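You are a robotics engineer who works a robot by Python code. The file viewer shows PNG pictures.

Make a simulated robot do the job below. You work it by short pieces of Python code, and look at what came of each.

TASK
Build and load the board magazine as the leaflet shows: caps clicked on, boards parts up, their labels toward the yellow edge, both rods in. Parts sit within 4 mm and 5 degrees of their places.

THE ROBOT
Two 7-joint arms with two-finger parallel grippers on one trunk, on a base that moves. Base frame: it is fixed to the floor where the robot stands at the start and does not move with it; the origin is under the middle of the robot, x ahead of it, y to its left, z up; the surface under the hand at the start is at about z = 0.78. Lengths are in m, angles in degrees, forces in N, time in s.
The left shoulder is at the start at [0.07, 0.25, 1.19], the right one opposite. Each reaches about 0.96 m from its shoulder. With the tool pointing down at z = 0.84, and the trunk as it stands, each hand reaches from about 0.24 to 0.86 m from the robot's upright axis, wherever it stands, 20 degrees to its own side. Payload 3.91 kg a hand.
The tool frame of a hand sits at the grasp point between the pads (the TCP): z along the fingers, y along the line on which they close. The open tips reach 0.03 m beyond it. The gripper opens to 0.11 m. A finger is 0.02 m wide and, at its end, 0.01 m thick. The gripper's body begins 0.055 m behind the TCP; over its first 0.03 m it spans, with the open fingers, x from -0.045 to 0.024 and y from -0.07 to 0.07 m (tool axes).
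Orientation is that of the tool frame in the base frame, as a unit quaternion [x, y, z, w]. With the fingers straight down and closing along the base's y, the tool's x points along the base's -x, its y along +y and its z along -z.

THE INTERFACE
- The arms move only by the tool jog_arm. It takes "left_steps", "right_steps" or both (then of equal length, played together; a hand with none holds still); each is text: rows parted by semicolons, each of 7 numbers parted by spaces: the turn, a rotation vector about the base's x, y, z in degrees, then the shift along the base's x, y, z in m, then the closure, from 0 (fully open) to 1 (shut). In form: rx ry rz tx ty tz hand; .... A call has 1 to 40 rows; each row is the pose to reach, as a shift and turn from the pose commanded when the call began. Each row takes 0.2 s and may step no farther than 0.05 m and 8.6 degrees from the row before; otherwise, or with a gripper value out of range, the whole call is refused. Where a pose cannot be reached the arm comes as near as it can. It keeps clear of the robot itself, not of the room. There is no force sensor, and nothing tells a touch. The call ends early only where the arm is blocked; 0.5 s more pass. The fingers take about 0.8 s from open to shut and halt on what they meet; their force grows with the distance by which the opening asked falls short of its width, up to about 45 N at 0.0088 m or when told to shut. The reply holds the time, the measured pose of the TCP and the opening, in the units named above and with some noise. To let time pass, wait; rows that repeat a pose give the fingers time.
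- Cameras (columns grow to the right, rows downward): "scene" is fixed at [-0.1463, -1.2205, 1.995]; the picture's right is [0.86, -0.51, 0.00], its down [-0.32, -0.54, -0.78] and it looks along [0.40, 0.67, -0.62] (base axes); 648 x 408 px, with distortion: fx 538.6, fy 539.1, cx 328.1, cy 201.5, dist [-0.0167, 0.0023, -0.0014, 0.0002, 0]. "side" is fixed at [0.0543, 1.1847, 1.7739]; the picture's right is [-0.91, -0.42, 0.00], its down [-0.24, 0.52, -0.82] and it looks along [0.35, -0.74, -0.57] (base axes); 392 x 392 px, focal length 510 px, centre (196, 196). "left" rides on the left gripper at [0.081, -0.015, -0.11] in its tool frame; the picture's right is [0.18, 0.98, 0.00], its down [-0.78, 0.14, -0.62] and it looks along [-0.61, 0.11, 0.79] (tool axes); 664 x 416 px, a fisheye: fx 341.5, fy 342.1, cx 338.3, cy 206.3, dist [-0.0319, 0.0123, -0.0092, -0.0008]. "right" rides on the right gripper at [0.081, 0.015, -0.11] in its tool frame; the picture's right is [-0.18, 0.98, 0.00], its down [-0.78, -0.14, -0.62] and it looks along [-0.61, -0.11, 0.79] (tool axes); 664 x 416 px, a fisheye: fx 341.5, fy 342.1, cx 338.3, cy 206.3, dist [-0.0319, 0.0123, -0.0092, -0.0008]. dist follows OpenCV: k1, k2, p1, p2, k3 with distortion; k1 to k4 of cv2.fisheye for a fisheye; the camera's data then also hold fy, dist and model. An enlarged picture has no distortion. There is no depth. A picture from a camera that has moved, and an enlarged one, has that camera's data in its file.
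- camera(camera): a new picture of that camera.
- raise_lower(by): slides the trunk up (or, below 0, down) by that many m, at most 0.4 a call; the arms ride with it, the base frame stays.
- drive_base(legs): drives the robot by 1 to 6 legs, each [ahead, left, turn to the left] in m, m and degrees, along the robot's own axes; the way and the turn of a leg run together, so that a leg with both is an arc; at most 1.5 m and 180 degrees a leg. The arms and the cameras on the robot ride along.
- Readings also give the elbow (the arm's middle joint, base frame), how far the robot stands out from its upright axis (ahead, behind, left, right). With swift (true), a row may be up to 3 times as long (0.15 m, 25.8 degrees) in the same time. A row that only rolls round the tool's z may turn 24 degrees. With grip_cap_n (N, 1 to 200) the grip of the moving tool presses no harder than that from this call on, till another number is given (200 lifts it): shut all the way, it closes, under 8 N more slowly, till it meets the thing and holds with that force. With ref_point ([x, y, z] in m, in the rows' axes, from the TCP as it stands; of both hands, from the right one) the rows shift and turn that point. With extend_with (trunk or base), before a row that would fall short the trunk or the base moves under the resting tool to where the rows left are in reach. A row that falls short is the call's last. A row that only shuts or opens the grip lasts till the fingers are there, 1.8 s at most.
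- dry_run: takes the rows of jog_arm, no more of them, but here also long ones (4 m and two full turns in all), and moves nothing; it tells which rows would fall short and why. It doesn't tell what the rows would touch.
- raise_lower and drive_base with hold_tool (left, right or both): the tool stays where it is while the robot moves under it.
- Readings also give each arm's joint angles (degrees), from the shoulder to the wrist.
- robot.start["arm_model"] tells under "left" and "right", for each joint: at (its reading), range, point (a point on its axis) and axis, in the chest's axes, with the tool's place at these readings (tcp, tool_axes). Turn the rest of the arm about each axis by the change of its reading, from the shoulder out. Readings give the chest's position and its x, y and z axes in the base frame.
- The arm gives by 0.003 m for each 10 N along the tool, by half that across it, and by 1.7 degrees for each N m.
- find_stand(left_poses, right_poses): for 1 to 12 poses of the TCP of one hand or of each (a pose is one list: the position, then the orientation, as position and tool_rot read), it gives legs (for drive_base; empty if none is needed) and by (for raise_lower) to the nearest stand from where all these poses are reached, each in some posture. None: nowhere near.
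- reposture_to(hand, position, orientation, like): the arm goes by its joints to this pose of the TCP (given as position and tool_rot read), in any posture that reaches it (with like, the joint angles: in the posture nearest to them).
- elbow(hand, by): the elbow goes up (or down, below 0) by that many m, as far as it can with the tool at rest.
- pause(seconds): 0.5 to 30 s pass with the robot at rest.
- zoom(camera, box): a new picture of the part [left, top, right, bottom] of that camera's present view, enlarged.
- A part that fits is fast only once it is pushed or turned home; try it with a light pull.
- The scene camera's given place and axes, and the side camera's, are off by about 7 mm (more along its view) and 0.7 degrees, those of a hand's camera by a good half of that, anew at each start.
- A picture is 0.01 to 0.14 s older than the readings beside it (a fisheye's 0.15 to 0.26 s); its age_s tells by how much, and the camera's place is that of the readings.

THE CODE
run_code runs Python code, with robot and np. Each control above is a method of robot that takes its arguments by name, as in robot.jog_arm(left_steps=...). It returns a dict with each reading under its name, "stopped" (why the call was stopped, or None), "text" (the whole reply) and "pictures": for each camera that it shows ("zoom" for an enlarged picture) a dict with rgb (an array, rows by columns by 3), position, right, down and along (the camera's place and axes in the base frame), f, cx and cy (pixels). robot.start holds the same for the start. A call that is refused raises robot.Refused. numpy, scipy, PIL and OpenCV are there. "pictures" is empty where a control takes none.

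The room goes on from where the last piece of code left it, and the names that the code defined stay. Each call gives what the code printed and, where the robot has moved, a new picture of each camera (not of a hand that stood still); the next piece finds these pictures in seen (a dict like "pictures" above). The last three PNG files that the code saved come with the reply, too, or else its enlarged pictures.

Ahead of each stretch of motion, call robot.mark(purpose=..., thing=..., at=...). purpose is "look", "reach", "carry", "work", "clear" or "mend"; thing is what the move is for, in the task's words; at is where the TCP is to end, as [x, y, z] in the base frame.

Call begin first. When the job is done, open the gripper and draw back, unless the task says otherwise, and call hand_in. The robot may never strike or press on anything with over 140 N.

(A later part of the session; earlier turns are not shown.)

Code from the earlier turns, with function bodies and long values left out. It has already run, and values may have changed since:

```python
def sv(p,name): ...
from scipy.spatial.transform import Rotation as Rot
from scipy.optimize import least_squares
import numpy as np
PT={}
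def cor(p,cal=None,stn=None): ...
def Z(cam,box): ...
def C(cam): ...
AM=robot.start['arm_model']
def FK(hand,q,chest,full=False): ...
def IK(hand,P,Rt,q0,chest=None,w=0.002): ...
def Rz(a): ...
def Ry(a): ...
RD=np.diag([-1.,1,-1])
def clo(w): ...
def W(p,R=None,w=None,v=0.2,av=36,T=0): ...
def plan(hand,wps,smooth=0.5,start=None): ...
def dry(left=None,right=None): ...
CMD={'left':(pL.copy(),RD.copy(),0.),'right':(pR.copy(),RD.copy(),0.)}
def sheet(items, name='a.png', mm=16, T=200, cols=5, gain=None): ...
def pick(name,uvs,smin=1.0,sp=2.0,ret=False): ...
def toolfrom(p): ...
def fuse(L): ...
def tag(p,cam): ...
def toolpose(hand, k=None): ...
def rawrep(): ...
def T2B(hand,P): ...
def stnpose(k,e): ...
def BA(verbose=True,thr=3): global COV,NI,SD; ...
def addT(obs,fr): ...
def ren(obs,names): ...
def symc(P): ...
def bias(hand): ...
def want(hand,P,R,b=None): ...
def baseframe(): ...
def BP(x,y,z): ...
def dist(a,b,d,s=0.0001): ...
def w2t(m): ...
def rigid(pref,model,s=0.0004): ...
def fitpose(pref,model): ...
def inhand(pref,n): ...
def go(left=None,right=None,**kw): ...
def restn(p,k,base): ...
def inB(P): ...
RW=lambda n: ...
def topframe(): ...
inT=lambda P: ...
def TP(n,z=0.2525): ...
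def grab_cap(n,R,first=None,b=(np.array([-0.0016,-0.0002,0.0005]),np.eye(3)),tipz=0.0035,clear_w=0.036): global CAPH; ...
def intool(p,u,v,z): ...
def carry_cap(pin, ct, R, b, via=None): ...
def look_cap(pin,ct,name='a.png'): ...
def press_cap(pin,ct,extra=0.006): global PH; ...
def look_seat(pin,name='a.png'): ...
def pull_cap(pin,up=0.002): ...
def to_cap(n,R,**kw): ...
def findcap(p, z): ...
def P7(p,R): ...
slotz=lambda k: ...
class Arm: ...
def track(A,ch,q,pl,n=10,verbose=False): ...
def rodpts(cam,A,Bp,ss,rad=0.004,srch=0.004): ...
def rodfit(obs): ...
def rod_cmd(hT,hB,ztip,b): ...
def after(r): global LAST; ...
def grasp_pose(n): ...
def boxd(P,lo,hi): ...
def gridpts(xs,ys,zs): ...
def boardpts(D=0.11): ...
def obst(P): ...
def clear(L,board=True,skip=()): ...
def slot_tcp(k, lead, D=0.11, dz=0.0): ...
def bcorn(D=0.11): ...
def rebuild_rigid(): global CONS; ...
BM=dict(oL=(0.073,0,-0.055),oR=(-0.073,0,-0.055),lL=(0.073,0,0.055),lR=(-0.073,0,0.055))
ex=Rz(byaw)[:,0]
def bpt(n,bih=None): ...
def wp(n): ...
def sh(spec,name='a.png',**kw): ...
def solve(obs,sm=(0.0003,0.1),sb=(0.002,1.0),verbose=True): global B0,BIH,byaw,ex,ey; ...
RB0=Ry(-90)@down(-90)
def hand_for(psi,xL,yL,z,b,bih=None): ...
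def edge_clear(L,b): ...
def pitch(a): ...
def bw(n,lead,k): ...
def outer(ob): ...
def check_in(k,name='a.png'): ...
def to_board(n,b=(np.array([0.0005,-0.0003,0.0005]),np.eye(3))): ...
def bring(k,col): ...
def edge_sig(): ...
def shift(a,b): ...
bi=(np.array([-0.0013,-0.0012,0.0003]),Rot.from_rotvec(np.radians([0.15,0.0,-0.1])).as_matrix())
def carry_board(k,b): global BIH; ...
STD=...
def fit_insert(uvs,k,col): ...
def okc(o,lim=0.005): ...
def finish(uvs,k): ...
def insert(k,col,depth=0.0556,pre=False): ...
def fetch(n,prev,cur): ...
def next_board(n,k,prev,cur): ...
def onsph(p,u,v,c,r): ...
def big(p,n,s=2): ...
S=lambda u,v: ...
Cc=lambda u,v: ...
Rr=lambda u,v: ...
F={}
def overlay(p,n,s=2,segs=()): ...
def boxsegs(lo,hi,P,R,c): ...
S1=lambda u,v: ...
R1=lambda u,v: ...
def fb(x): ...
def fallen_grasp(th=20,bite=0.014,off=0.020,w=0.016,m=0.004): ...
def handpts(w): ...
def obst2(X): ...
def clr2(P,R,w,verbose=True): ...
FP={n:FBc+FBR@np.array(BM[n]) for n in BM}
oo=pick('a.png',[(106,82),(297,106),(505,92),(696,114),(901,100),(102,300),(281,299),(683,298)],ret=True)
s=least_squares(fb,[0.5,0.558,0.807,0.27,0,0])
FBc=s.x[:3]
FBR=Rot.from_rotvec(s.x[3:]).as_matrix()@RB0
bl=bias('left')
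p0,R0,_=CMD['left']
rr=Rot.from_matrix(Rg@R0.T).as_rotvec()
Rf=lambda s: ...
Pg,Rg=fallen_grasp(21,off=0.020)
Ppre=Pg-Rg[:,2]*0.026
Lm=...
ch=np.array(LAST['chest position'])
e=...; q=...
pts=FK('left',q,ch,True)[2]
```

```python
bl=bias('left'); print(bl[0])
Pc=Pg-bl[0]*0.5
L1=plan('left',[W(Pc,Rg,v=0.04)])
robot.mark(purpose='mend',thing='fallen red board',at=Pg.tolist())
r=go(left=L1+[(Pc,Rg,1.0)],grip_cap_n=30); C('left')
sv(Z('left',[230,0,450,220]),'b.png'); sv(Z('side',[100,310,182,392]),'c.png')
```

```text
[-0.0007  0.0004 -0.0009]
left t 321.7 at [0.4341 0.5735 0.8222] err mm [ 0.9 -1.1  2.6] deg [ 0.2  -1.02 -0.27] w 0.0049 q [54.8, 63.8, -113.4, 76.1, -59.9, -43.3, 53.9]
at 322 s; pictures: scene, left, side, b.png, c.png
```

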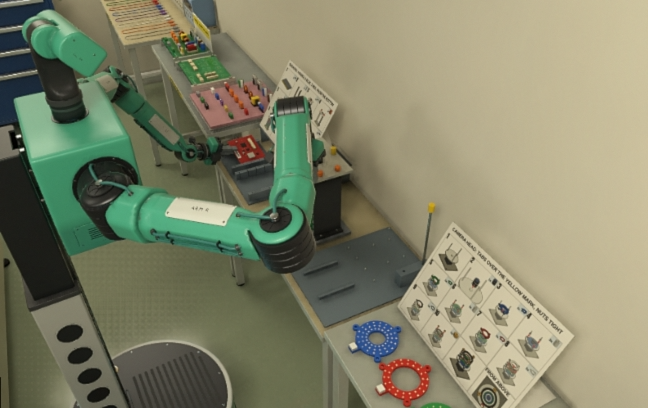

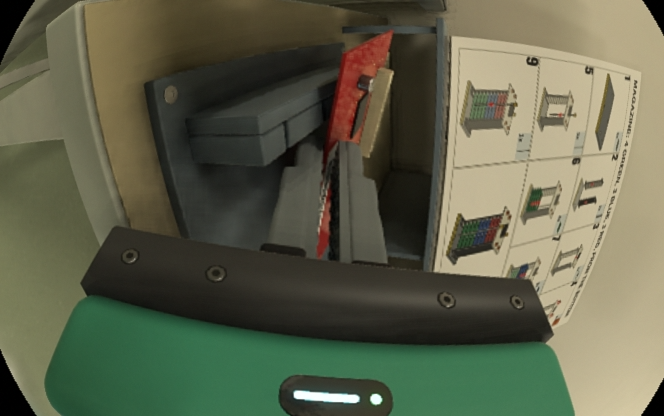

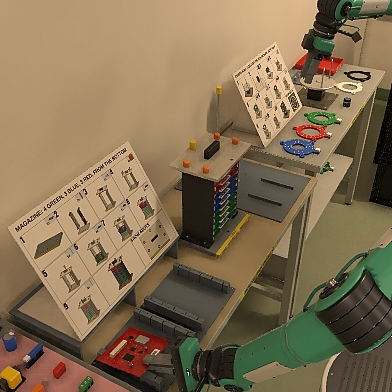

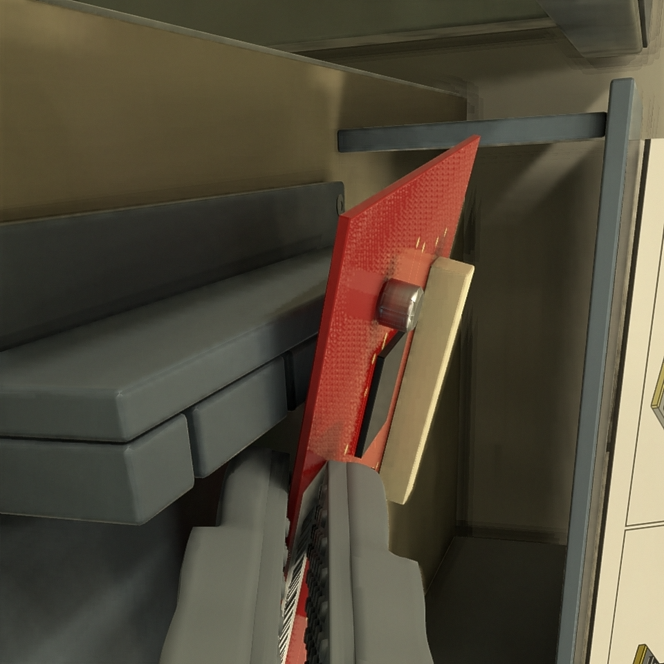

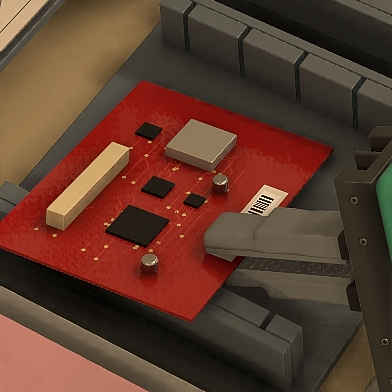

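```python
p0,R0,_=CMD['left']; tip0=p0+R0[:,2]*0.023
Rlev=Rz(-1.5)@RB0; rr=Rot.from_matrix(Rlev@R0.T).as_rotvec(); Rf=lambda s:Rot.from_rotvec(rr*s).as_matrix()@R0
def at_tip(t,R): return t-R[:,2]*0.023
nb_=FBR[:,1]
Ra=Rot.from_rotvec(FBR[:,0]*np.radians(-2)).as_matrix()@R0; Rb_=Rot.from_rotvec(FBR[:,0]*np.radians(-7)).as_matrix()@R0
Ll=plan('left',[W(at_tip(tip0+nb_*0.012,Ra),Ra,v=0.03,av=8),W(at_tip(tip0+nb_*0.032,Rb_),Rb_,v=0.04,av=10),W(at_tip(tip0+[-0.015,-0.02,0.095],Rlev),Rlev,v=0.08,av=20)],smooth=0.3)
BIH=np.array([-0.020,0,0.071,0,0,0])
print(dry(left=Ll)['text'])
for p,R,g in Ll: print(p.round(3),end=' '); clr2(p,R,0.002)
clear(Ll)
```

```text
11 rows: every row is in reach
every row is in reach
[0.433 0.574 0.822] {('fing', 'table'): np.float64(16.5), ('fing', 'floor'): np.float64(14.0), ('fing', 'railL'): np.float64(8.2), ('body', 'table'): np.float64(5.9), ('cam', 'nb'): np.float64(18.8)}
[0.433 0.573 0.827] {('fing', 'table'): np.float64(22.1), ('fing', 'floor'): np.float64(19.6), ('fing', 'railL'): np.float64(9.8), ('body', 'table'): np.float64(6.8), ('cam', 'nb'): np.float64(19.3)}
[0.433 0.571 0.833] {('fing', 'railL'): np.float64(11.6), ('body', 'table'): np.float64(7.6), ('cam', 'nb'): np.float64(20.6)}
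[0.432 0.569 0.84 ] {('fing', 'railL'): np.float64(14.9), ('body', 'table'): np.float64(8.5), ('cam', 'nb'): np.float64(22.7)}
[0.432 0.567 0.847] {('fing', 'railL'): np.float64(21.3), ('body', 'table'): np.float64(12.0)}
[0.429 0.565 0.858] {('body', 'table'): np.float64(19.6)}
[0.426 0.563 0.869] {}
[0.424 0.562 0.881] {}
[0.421 0.56  0.892] {}
[0.418 0.558 0.903] {}
[0.417 0.558 0.907] {}
11 rows; clearances mm: {('fing', 'table'): (10, 0), ('fing', 'rack'): (0, 0), ('fing', 'comb'): (0, 0), ('hous', 'table'): (8, 1), ('hous', 'rack'): (15, 0), ('hous', 'comb'): (21, 0), ('bump', 'table'): (28, 0), ('board', 'table'): (0, 0), ('board', 'rack'): (0, 0), ('board', 'comb'): (0, 0), ('board', 'leaf'): (23, 7)}
at 322 s; pictures: scene, side
```

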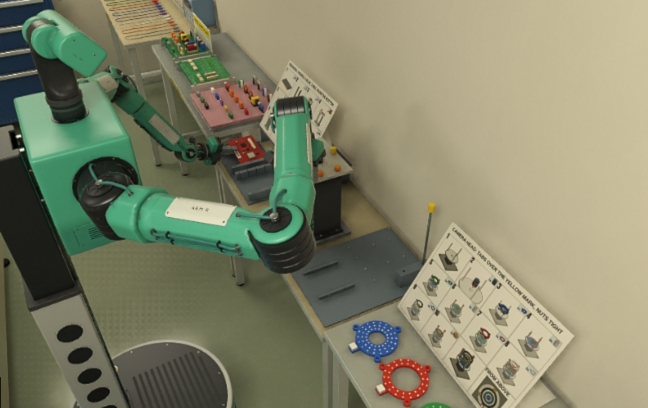

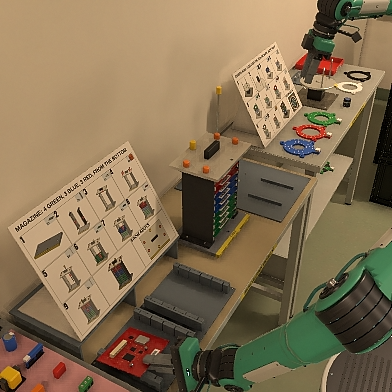

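```python
robot.mark(purpose='mend',thing='fallen red board',at=Ll[-1][0].tolist())
r=go(left=Ll); C('left')
sv(Z('left',[230,0,450,220]),'b.png')
sh([('side',['oL','oR','lL','lR']),('scene',['oL','oR','lL','lR']),('left',['oL','lL'])],mm=24,cols=5)
```

```text
left t 324.3 at [0.4168 0.5579 0.9066] err mm [-0.1  0.3 -0.6] deg [0.12 0.23 0.01] w 0.0002 q [54.5, 70.2, -111.2, 83.5, -76.8, -57.4, 76.4]
at 324 s; pictures: scene, left, side, b.png, a.png
```

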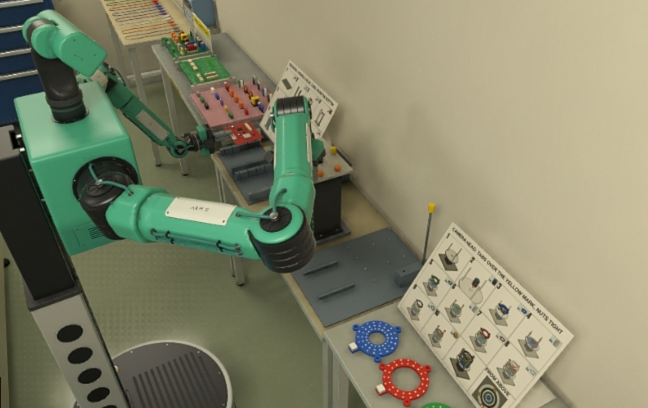

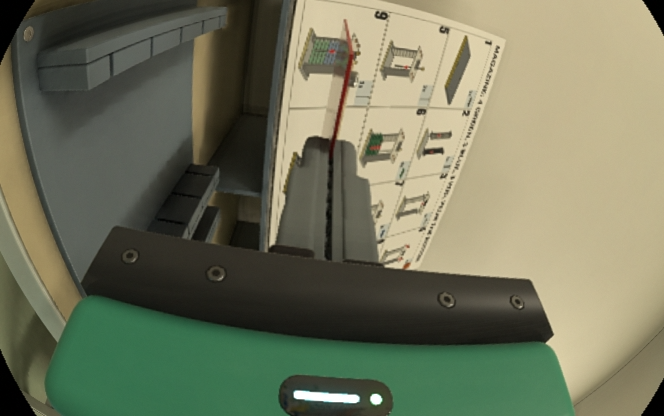

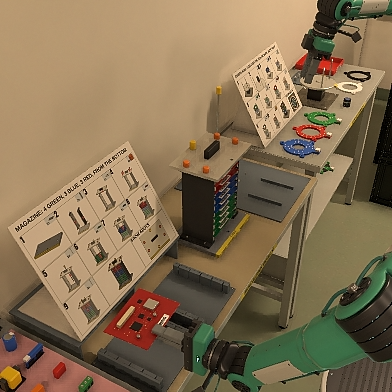

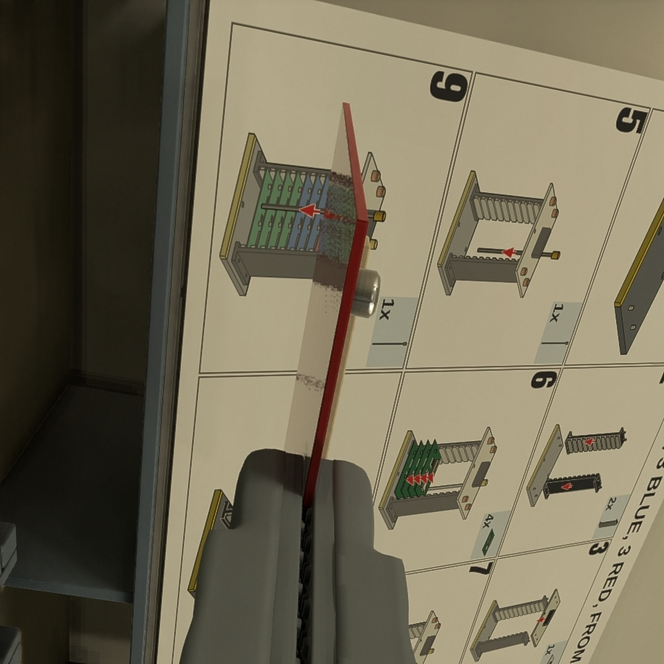

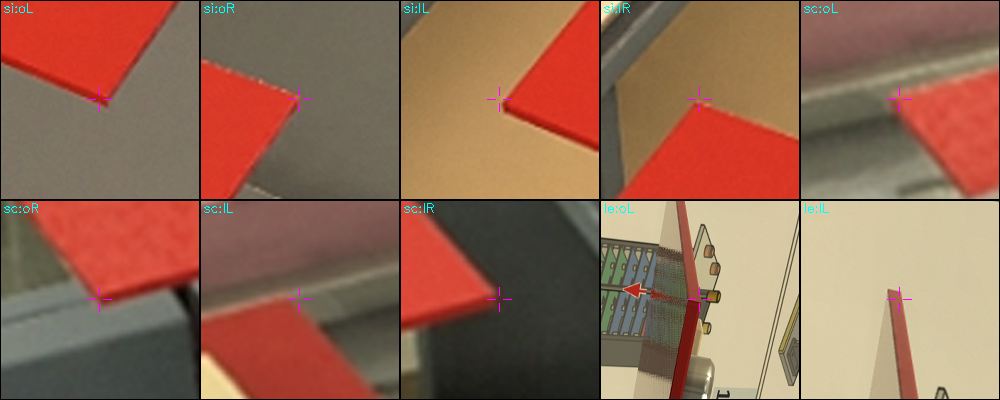

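```python
solve(pick('a.png',[(107,96),(299,99),(502,101),(696,102),(888,100),(102,301),(288,296),(499,293),(699,300),(899,291)],ret=True))
Pt,Rt_=hand_for(-3,-59,71,slotz(9),bi)
p0,R0,_=CMD['left']; rr=Rot.from_matrix(Rt_@R0.T).as_rotvec(); Rf=lambda s:Rot.from_rotvec(rr*s).as_matrix()@R0
Lc=plan('left',[W(np.array([0.345,0.31,0.99]),Rf(0.55),v=0.16),W(Pt-ex*0.03+[0,0.0,0.002],Rt_,v=0.15),W(Pt,v=0.05)])
rr_=dry(left=Lc); o=clear(Lc); print(Pt,np.degrees(rr))
if 'every row' in rr_['text'] and okc(o):
    robot.mark(purpose='carry',thing='red board',at=Pt.tolist())
    r=go(left=Lc); C('left'); sv(Z('left',[250,0,470,220]),'b.png'); sh(STD,mm=24,cols=6)
```

```text
rms 0.17 magazine [0.5409 0.0425 0.7951] -3.59 moved [0. 0.] 0.0 BIH [-19.5  -0.3  70.8] [-0.04  0.48  0.13]
{'oL': [-143.7, 560.2, 112.6], 'oR': [-137.2, 414.3, 111.9], 'lL': [-33.9, 565.1, 112.4], 'lR': [-27.3, 419.2, 111.7]} bias [-0.9  0.4 -0.2] [ 0.15 -0.    0.17]
22 rows: every row is in reach
22 rows; clearances mm: {('fing', 'rack'): (0, 0), ('board', 'rack'): (14, 0), ('board', 'top'): (11, 18), ('board', 'wallL'): (5, 21), ('board', 'wallR'): (14, 21)}
[0.3569 0.0801 1.021 ] [-0.0395 -0.1057 -5.5668]
at 324 s; pictures: scene, side
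```

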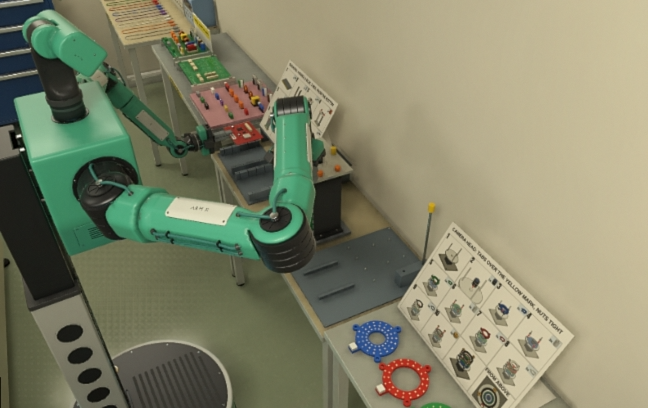

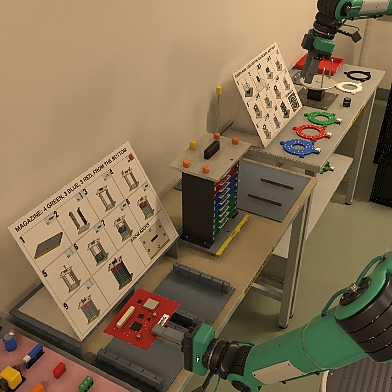

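```python
for p,R,g in Lc[:8]: clr2(p,R,0.002)
robot.mark(purpose='carry',thing='red board',at=Pt.tolist())
r=go(left=Lc); C('left'); sv(Z('left',[250,0,470,220]),'b.png'); sh(STD,mm=24,cols=6)
```

```text
{}
{}
{}
{}
{}
{}
{}
{}
left t 329.8 at [0.3579 0.0803 1.0212] err mm [1.  0.2 0.2] deg [0.05 0.22 0.07] w 0.0002 q [54.4, 35.2, -103.4, 120.8, -44.1, -86.8, 11.5]
out of view left P_c1
at 330 s; pictures: scene, left, side, b.png, a.png
```

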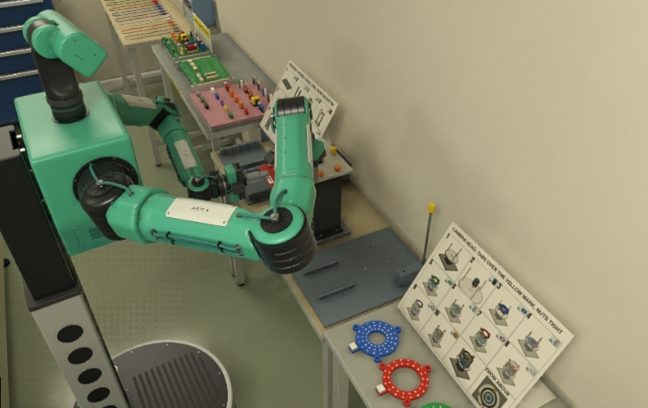

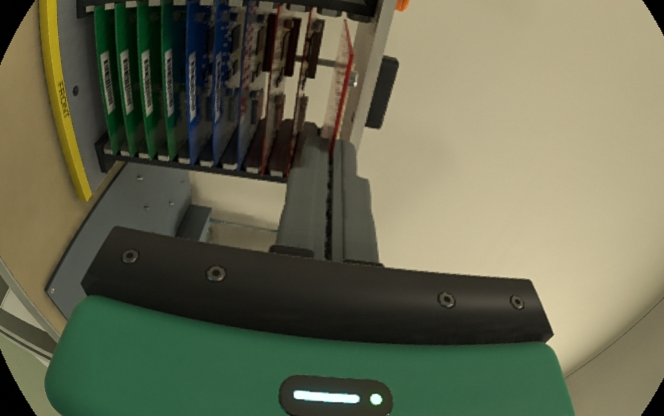

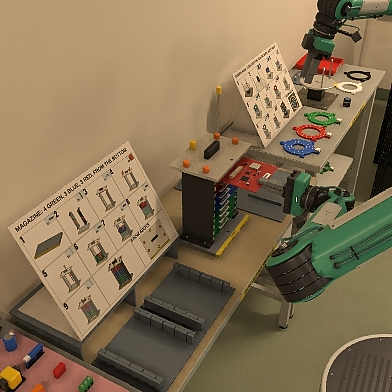

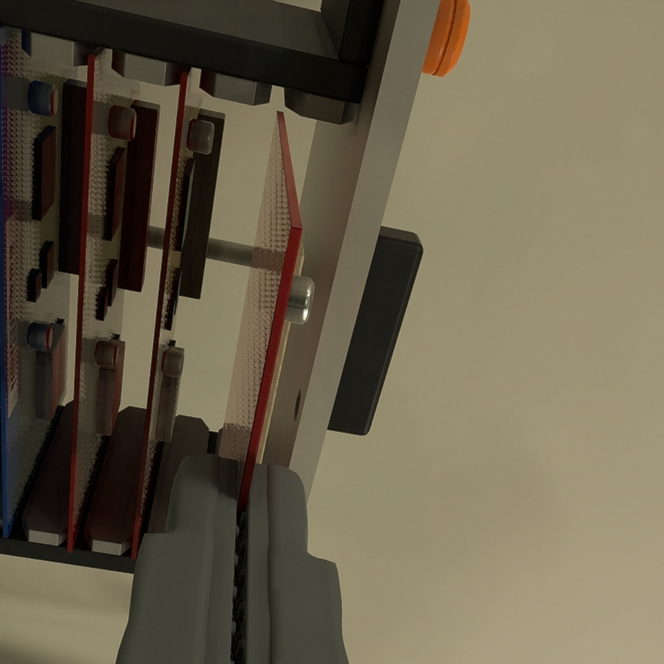

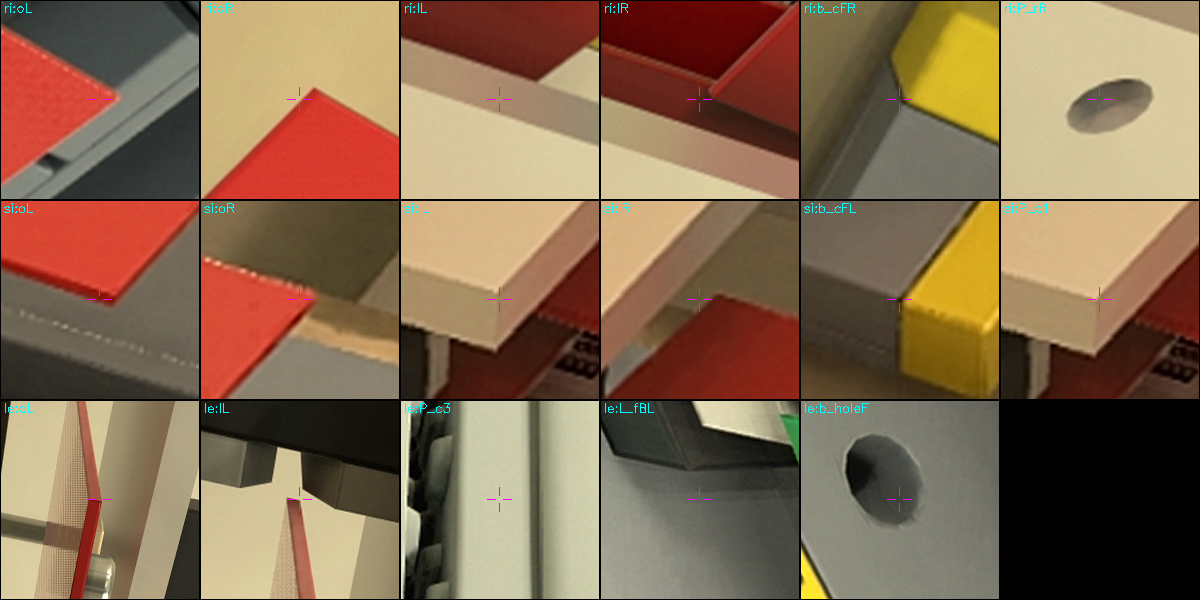

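```python
uv=[(120,97),(315,88),(709,92),(902,103),(1110,106),(113,296),(318,296),(718,292),(901,300),(1098,298),(101,501),(300,499),(884,480)]
solve(pick('a.png',uv,ret=True))
b_=bias('left'); Pe,Re_=hand_for(0,55.6,72.6,slotz(9),b_); print('final TCP in magazine',inB(Pe+b_[0]),'tips x',inB(Pe+b_[0]+Re_[:,2]*0.03))
```

```text
rms 0.15 magazine [0.5409 0.0426 0.7951] -3.58 moved [0.  0.1] 0.02 BIH [-19.3  -0.3  69.4] [-0.04  0.38  0.23]
{'oL': [-168.9, 77.2, 227.2], 'oR': [-177.1, -68.6, 226.7], 'lL': [-59.1, 71.0, 227.1], 'lR': [-67.2, -74.7, 226.6]} bias [-0.1 -1.2  0.6] [ 0.18 -0.09 -0.02]
final TCP in magazine [-68.6  19.3 226.3] tips x [-38.6  19.2 226.4]
at 330 s; pictures: none, as the robot has not moved
```

```python
r=insert(9,'red')
sv(Z('left',[250,20,470,240]),'c.png')
```

```text
left t 332.3 at [0.3881 0.0727 1.0199] err mm [ 0.7 -0.5 -0.9] deg [-0.07 -0.03  0.13] w 0.0002 q [55.1, 32.2, -101.2, 115.9, -41.4, -87.4, 11.8]
slip mm [0. 0.] 0.99 dev [ 0.9  0.7 -1.5]
left t 334.8 at [0.4722 0.0668 1.0207] err mm [-1.6 -0.6 -0.1] deg [-0.01  0.03 -0.04] w 0.0002 q [59.2, 29.3, -98.3, 104.1, -36.3, -77.8, 15.2]
at 335 s; pictures: scene, left, side, a.png, b.png, c.png
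```

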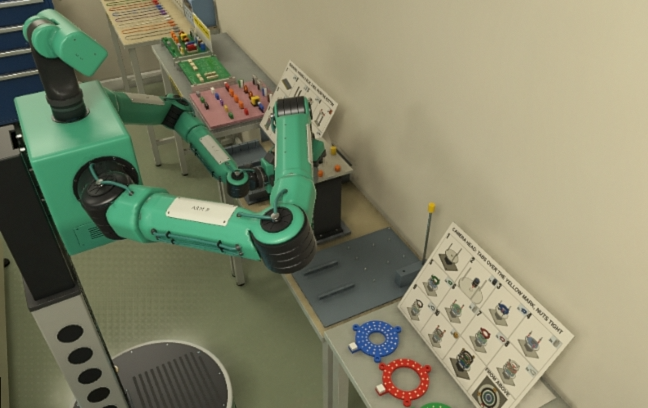

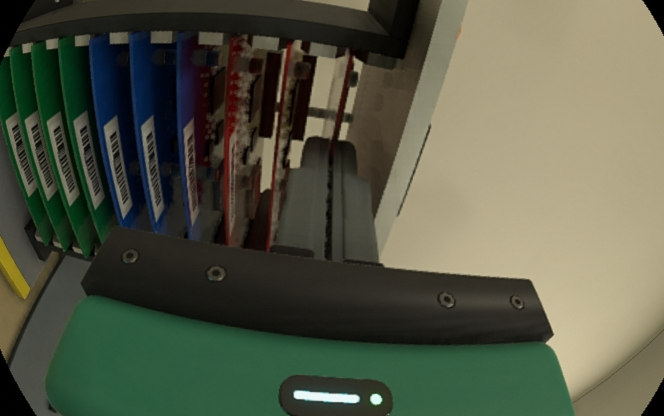

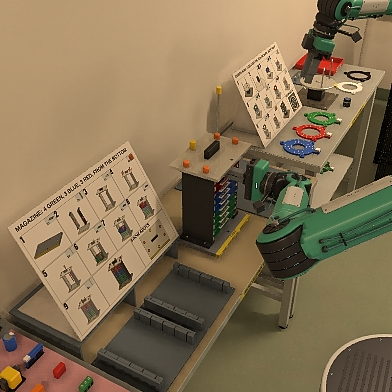

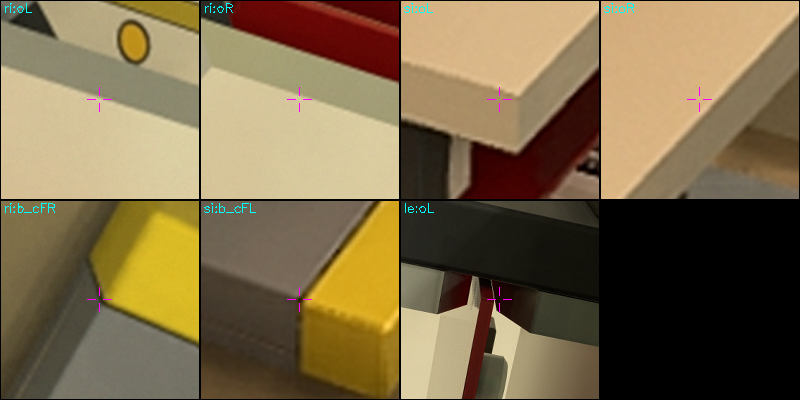

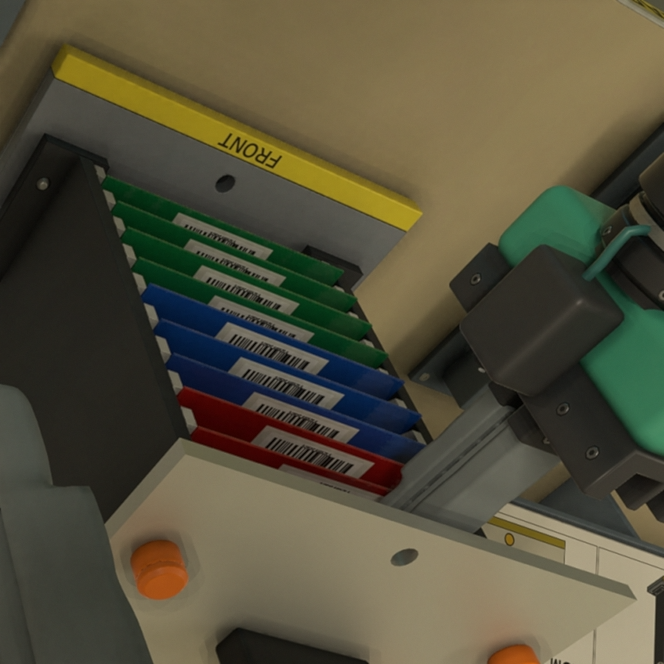

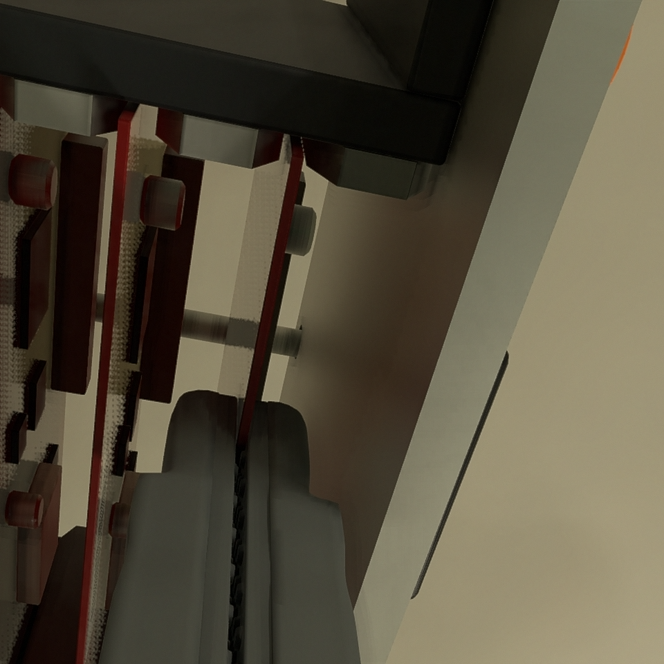

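```python
sheet([('left','oL9',bw('oL',0.055,9)),('left','oL8',bw('oL',0.055,8)),('left','oL7',bw('oL',0.055,7))],'a.png',mm=24,T=330,cols=3,gain=2.0)
print({n:inB(wp(n)).round(1) for n in BM})
R45=Ry(-45)@RD
print(PT['k2'],LAST['right_joint angles'],LAST['right_elbow'])
sv(Z('scene',[385,190,475,300]),'b.png'); sv(Z('right',[120,70,280,260]),'c.png')
```

```text
{'oL': array([-55.7,  73.1, 225.5]), 'oR': array([-55.4, -72.9, 225.3]), 'lL': array([ 54.3,  73.3, 225.8]), 'lR': array([ 54.6, -72.7, 225.6])}
[ 0.6883 -0.353   1.0716] [104.3, 56.6, -90.1, 119.0, -85.2, 84.5, -146.9] [0.1333, -0.5772, 1.3713]
at 335 s; pictures: a.png, b.png, c.png
```

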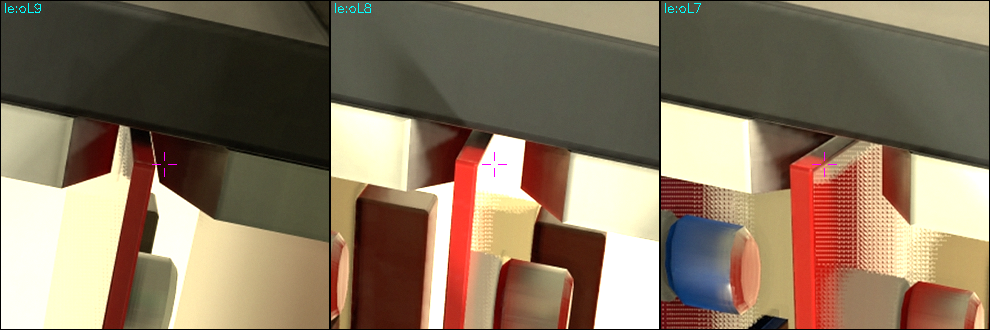

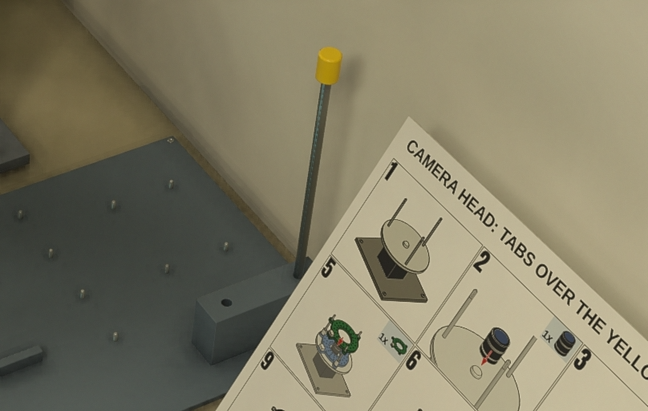

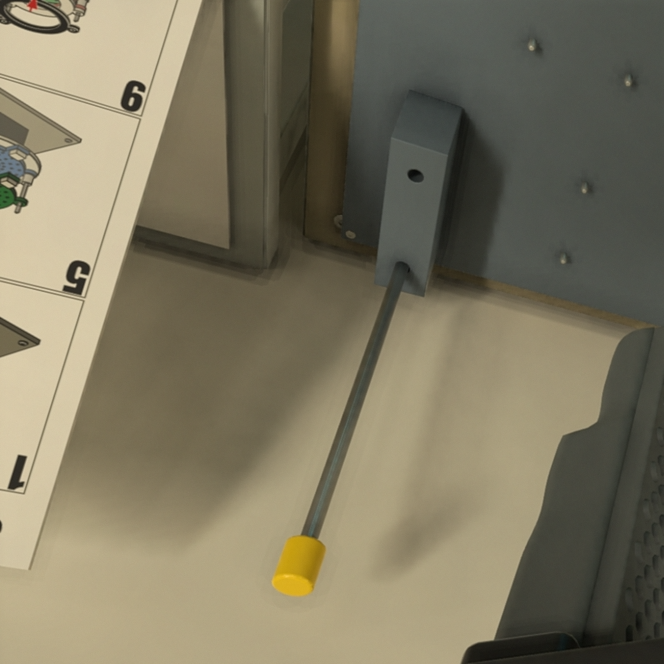

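```python
K0=np.array(PT['k2']); K1=np.array([0.692,-0.351,0.835])
ob=rodpts('right',K0,K1,np.arange(0.04,0.22,0.03))+rodpts('scene',K0,K1,np.arange(0.04,0.22,0.03))+rodpts('side',K0,K1,np.arange(0.04,0.14,0.03))
for s_,n,o,w,g in ob: print(round(s_,3),n.round(2),round(o*1000,2),round(w,1),round(g,2))
x,res=rodfit(ob); print(x,res.round(2))
sheet([(c,'k2',K0) for c in('right','scene','side')],'a.png',mm=32,T=300,cols=3)
```

```text
0.04 [-0.19 -0.98 -0.01] -0.18 7.8 7.06
0.07 [-0.19 -0.98 -0.01] -0.23 7.8 7.48
0.1 [-0.19 -0.98 -0.01] -0.48 7.8 7.99
0.13 [-0.19 -0.98 -0.01] -0.48 7.8 7.24
0.16 [-0.19 -0.98 -0.01] -0.6 7.7 5.98
0.19 [-0.19 -0.98 -0.01] -0.55 7.6 4.82
0.04 [ 0.72 -0.69  0.01] 0.22 7.8 4.93
0.07 [ 0.72 -0.69  0.01] 0.25 7.8 5.93
0.1 [ 0.72 -0.69  0.01] 0.12 7.8 5.52
0.13 [ 0.72 -0.69  0.01] 0.1 7.7 5.43
0.16 [ 0.72 -0.69  0.01] 0.05 7.7 6.13
0.19 [ 0.72 -0.69  0.01] -0.03 7.7 5.6
0.04 [-0.93 -0.37 -0.02] 0.2 7.4 1.55
0.07 [-0.93 -0.37 -0.02] 0.45 7.4 1.22
0.1 [-0.93 -0.37 -0.02] -0.03 8.2 1.16
0.13 [-0.93 -0.37 -0.02] -0.05 8.0 1.12
[-0.0002 -0.0002  0.0035  0.004 ] [ 0.27  0.18  0.3   0.16  0.15 -0.04 -0.24 -0.28 -0.16 -0.14 -0.09 -0.03
 -0.08 -0.47 -0.14 -0.26]
at 335 s; pictures: a.png
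```

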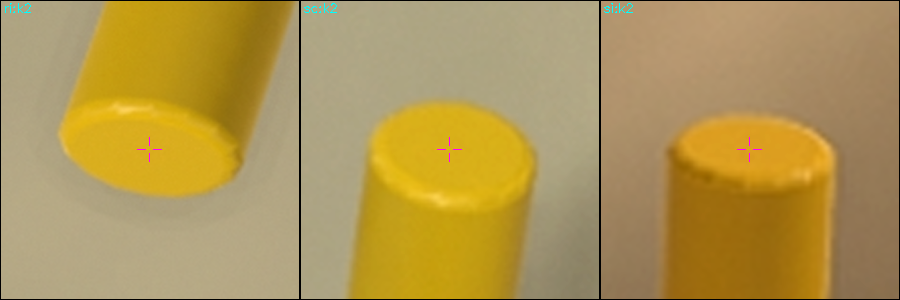

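```python
K0=K0+np.r_[x[:2],0]; K1=K1+np.r_[x[:2]+x[2:]*0.237,0]; axr=(K1-K0)/np.linalg.norm(K1-K0); print(K0,K1,np.degrees(axr[:2]))
Pk=K0+axr*0.009-R45[:,2]*0.022
hT=wp('P_rR'); hB=wp('b_holeF'); print(hT,hB)
ch=np.array(LAST['chest position'])
for yaw in(0,15,30):
    Rv=Rz(yaw)@R45
    seq=[(Pk-R45[:,2]*0.055,R45),(Pk,R45),(Pk+[0,0,0.1],R45),(Pk+[-0.05,0.05,0.28],R45),(hT+[0,0,0.289]-Rv[:,2]*0.022,Rv),(hT+[0,0,0.15]-Rv[:,2]*0.022,Rv),(hT+[0,0,0.016]-Rv[:,2]*0.022,Rv)]
    q=np.array(LAST['right_joint angles']); 
    Lr=plan('right',[W(p,R) for p,R in seq])
    out=[]
    for i,(p,R,g) in enumerate(Lr):
        q,e=IK('right',p,R,q,ch)
        if i%6==0 or i==len(Lr)-1: out.append((p.round(2).tolist(),q.round(0).tolist(),round(e,2)))
    print(yaw); [print('  ',o) for o in out]
    print(dry(right=[(p,R,0.5) for p,R in seq])['text'])
print(AM['right']['range'])
```

```text
[ 0.6881 -0.3533  1.0716] [ 0.6926 -0.3503  0.835 ] [1.0968 0.724 ]
[0.4793 0.0457 1.0491] [0.4796 0.0464 0.7951]
0
   ([0.37, -0.23, 1.23], [103.0, 56.0, -91.0, 117.0, -86.0, 84.0, -147.0], np.float64(0.0))
   ([0.56, -0.32, 1.15], [92.0, 54.0, -94.0, 95.0, -113.0, 59.0, -140.0], np.float64(0.0))
   ([0.67, -0.35, 1.16], [90.0, 44.0, -93.0, 73.0, -116.0, 50.0, -141.0], np.float64(0.0))
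   ([0.61, -0.27, 1.36], [106.0, 42.0, -88.0, 83.0, -110.0, 70.0, -136.0], np.float64(0.0))
   ([0.51, -0.06, 1.35], [109.0, 25.0, -89.0, 96.0, -114.0, 83.0, -108.0], np.float64(0.0))
   ([0.46, 0.05, 1.23], [102.0, 13.0, -96.0, 100.0, -124.0, 84.0, -89.0], np.float64(0.0))
   ([0.46, 0.05, 1.08], [90.0, 11.0, -105.0, 99.0, -138.0, 78.0, -81.0], np.float64(0.0))
7 rows: every row is in reach
every row is in reach
15
   ([0.37, -0.23, 1.23], [103.0, 56.0, -91.0, 117.0, -86.0, 84.0, -147.0], np.float64(0.0))
   ([0.55, -0.32, 1.15], [92.0, 54.0, -94.0, 95.0, -112.0, 59.0, -140.0], np.float64(0.0))
   ([0.67, -0.35, 1.16], [90.0, 44.0, -93.0, 73.0, -116.0, 50.0, -141.0], np.float64(0.0))
   ([0.61, -0.28, 1.36], [106.0, 42.0, -88.0, 83.0, -109.0, 70.0, -137.0], np.float64(0.0))
   ([0.51, -0.06, 1.35], [108.0, 29.0, -87.0, 98.0, -112.0, 76.0, -118.0], np.float64(0.0))
   ([0.46, 0.04, 1.23], [100.0, 19.0, -94.0, 104.0, -124.0, 74.0, -103.0], np.float64(0.0))
   ([0.46, 0.04, 1.08], [88.0, 17.0, -102.0, 102.0, -141.0, 68.0, -95.0], np.float64(0.0))
7 rows: every row is in reach
every row is in reach
30
   ([0.37, -0.23, 1.23], [103.0, 56.0, -91.0, 117.0, -86.0, 84.0, -147.0], np.float64(0.0))
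   ([0.55, -0.32, 1.15], [92.0, 54.0, -94.0, 95.0, -112.0, 59.0, -140.0], np.float64(0.0))
   ([0.67, -0.35, 1.16], [90.0, 44.0, -93.0, 73.0, -116.0, 50.0, -141.0], np.float64(0.0))
   ([0.61, -0.28, 1.36], [106.0, 43.0, -88.0, 83.0, -109.0, 69.0, -139.0], np.float64(0.0))
   ([0.51, -0.06, 1.35], [107.0, 31.0, -86.0, 98.0, -107.0, 70.0, -130.0], np.float64(0.0))
   ([0.47, 0.04, 1.23], [98.0, 23.0, -91.0, 105.0, -121.0, 64.0, -120.0], np.float64(0.0))
   ([0.47, 0.04, 1.08], [85.0, 23.0, -98.0, 103.0, -138.0, 57.0, -113.0], np.float64(0.0))
7 rows: every row is in reach
every row is in reach
[[-66.0, 170.0], [-23.0, 147.0], [-147.0, 147.0], [2.0, 144.0], [-164.0, 164.0], [-115.0, 115.0], [-172.0, 172.0]]
at 335 s; pictures: scene, side
```

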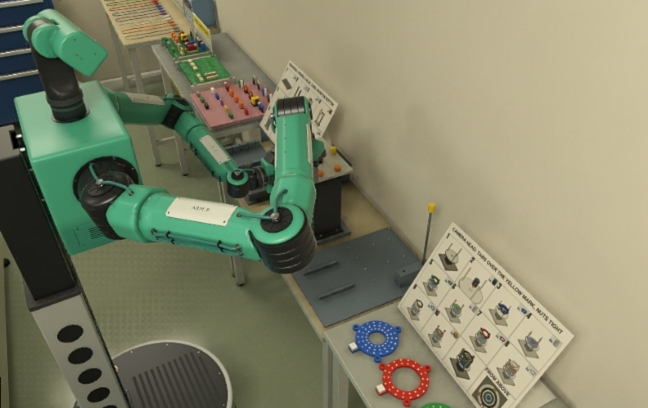

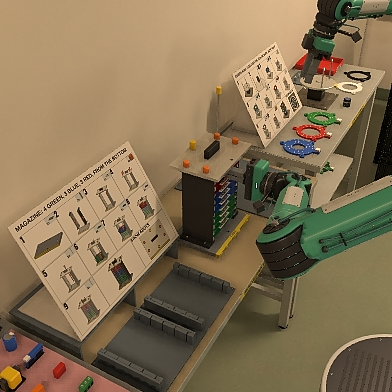

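```python
p0,R0,_=CMD['left']; st=(p0,R0,clo(0.007))
Pobs=np.array([0.335,0.135,0.925]); Robs=Rz(-7)@RB0
Lo=plan('left',[W(p0-R0[:,2]*0.045,v=0.06),W(p0-R0[:,2]*0.085+[0,0.012,-0.015],w=0.018,v=0.12),W(Pobs,Robs,0.04,v=0.16)],start=st,smooth=0.3)
rr_=dry(left=Lo); print([ (inB(p).round(0).tolist(),round(0.11*(1-g),4)) for p,R,g in Lo]); o=clear(Lo,board=False)
if 'every row' in rr_['text']:
    robot.mark(purpose='clear',thing='red board',at=Pobs.tolist())
    go(left=[st],quiet=True); r=go(left=Lo); C('left')
    sv(Z('left',[150,0,480,230]),'a.png'); sv(Z('side',[170,150,270,260]),'b.png')
```

```text
11 rows: every row is in reach
[([-73.0, 20.0, 226.0], 0.007), ([-83.0, 21.0, 226.0], 0.007), ([-94.0, 21.0, 226.0], 0.007), ([-106.0, 21.0, 226.0], 0.007), ([-121.0, 23.0, 223.0], 0.0092), ([-141.0, 29.0, 215.0], 0.0144), ([-160.0, 38.0, 202.0], 0.0202), ([-176.0, 50.0, 180.0], 0.0262), ([-191.0, 63.0, 158.0], 0.0323), ([-206.0, 75.0, 138.0], 0.0378), ([-211.0, 79.0, 130.0], 0.04)]
11 rows; clearances mm: {('fing', 'top'): (2, 0)}
left t 338.2 at [0.3352 0.1356 0.926 ] err mm [0.2 0.6 1. ] deg [-0.05  0.18 -0.28] w 0.0398 q [47.6, 40.0, -108.9, 112.6, -55.2, -83.6, 23.9]
at 338 s; pictures: scene, left, side, a.png, b.png
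```

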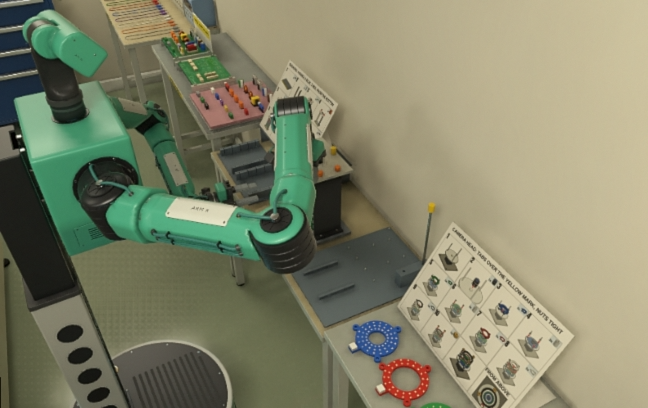

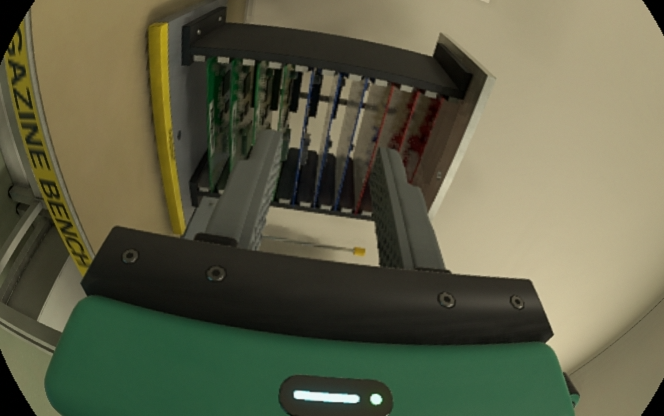

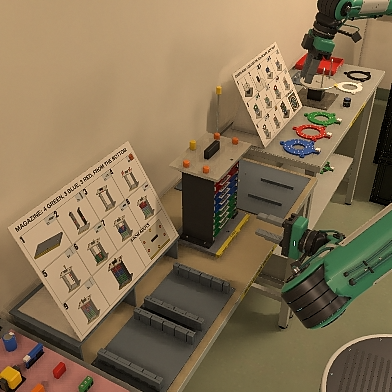

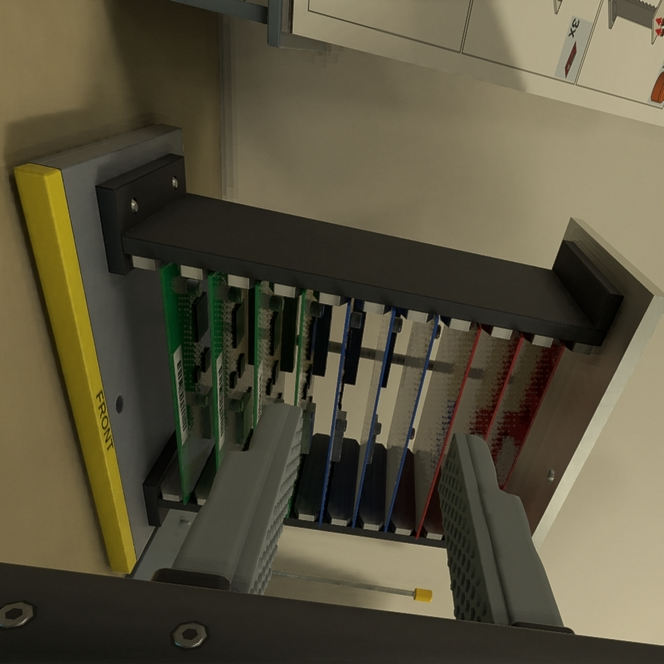

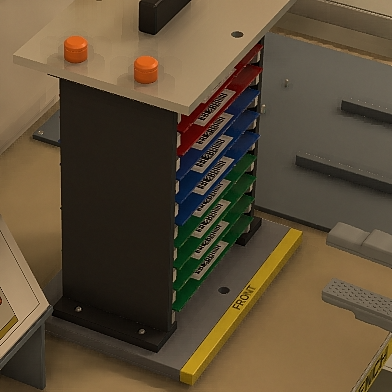

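```python
sheet([('side',f'L{k}',BP(-0.055,0.073,slotz(k)-0.0006)) for k in range(9)]+[('side','holeF',wp('b_holeF'))]+[('side',f'R{k}',BP(-0.055,-0.073,slotz(k)-0.0006)) for k in range(9)]+[('side','rR',wp('P_rR'))]+[('left',f'L{k}',BP(-0.055,0.073,slotz(k)-0.0006)) for k in range(10)]+[('right',f'R{k}',BP(-0.055,-0.073,slotz(k)-0.0006)) for k in range(9)]+[('right','holeF',wp('b_holeF'))],'a.png',mm=16,T=128,cols=10)
```

```text
at 338 s; pictures: a.png
```

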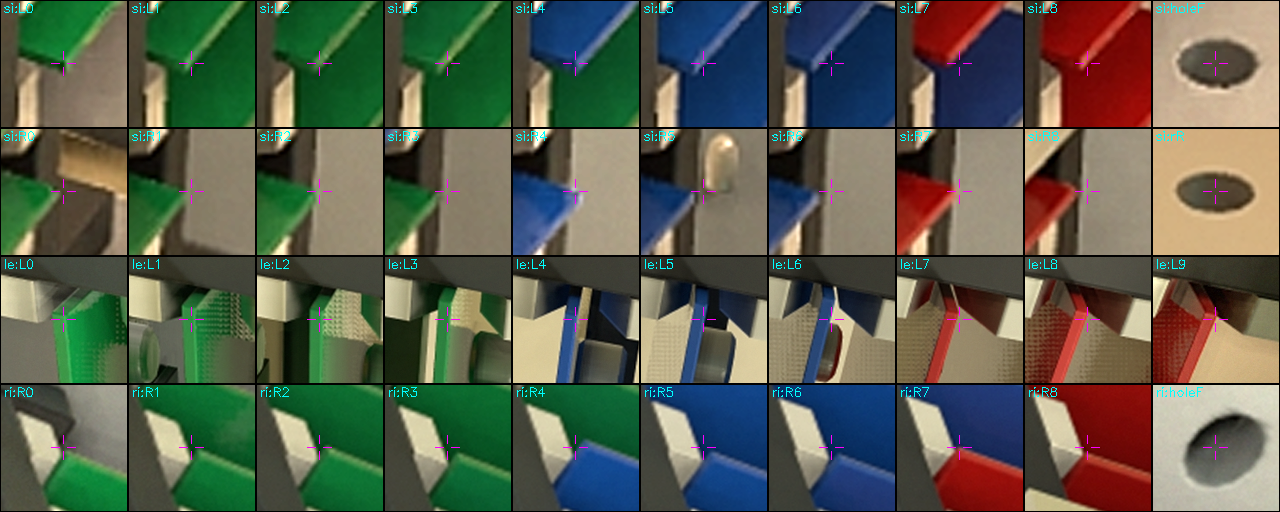

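```python
b0=(np.array([-0.001,0,0.0005]),np.eye(3))
Pq,Rq=want('right',Pk,R45,b0)
Lr=plan('right',[W(Pq-Rq[:,2]*0.06,Rq,0.036,v=0.22,av=36),W(Pq,v=0.06)])
rr_=dry(right=Lr)
if 'every row' in rr_['text']:
    robot.mark(purpose='reach',thing='front rod',at=Pk.tolist())
    r=go(right=Lr+[(Pq,Rq,1.0)],grip_cap_n=200); C('right')
    sv(Z('right',[220,60,440,280]),'a.png'); sv(Z('scene',[385,170,475,300]),'b.png'); sv(Z('side',[190,60,260,130]),'c.png')
```

```text
15 rows: every row is in reach
right t 342.5 at [ 0.6735 -0.3549  1.0777] err mm [-0.2 -1.7  0. ] deg [ 0.13 -0.03 -0.32] w 0.0165 q [84.1, 43.5, -94.3, 71.9, -121.5, 43.3, -135.8]
at 343 s; pictures: scene, right, side, a.png, b.png, c.png
```

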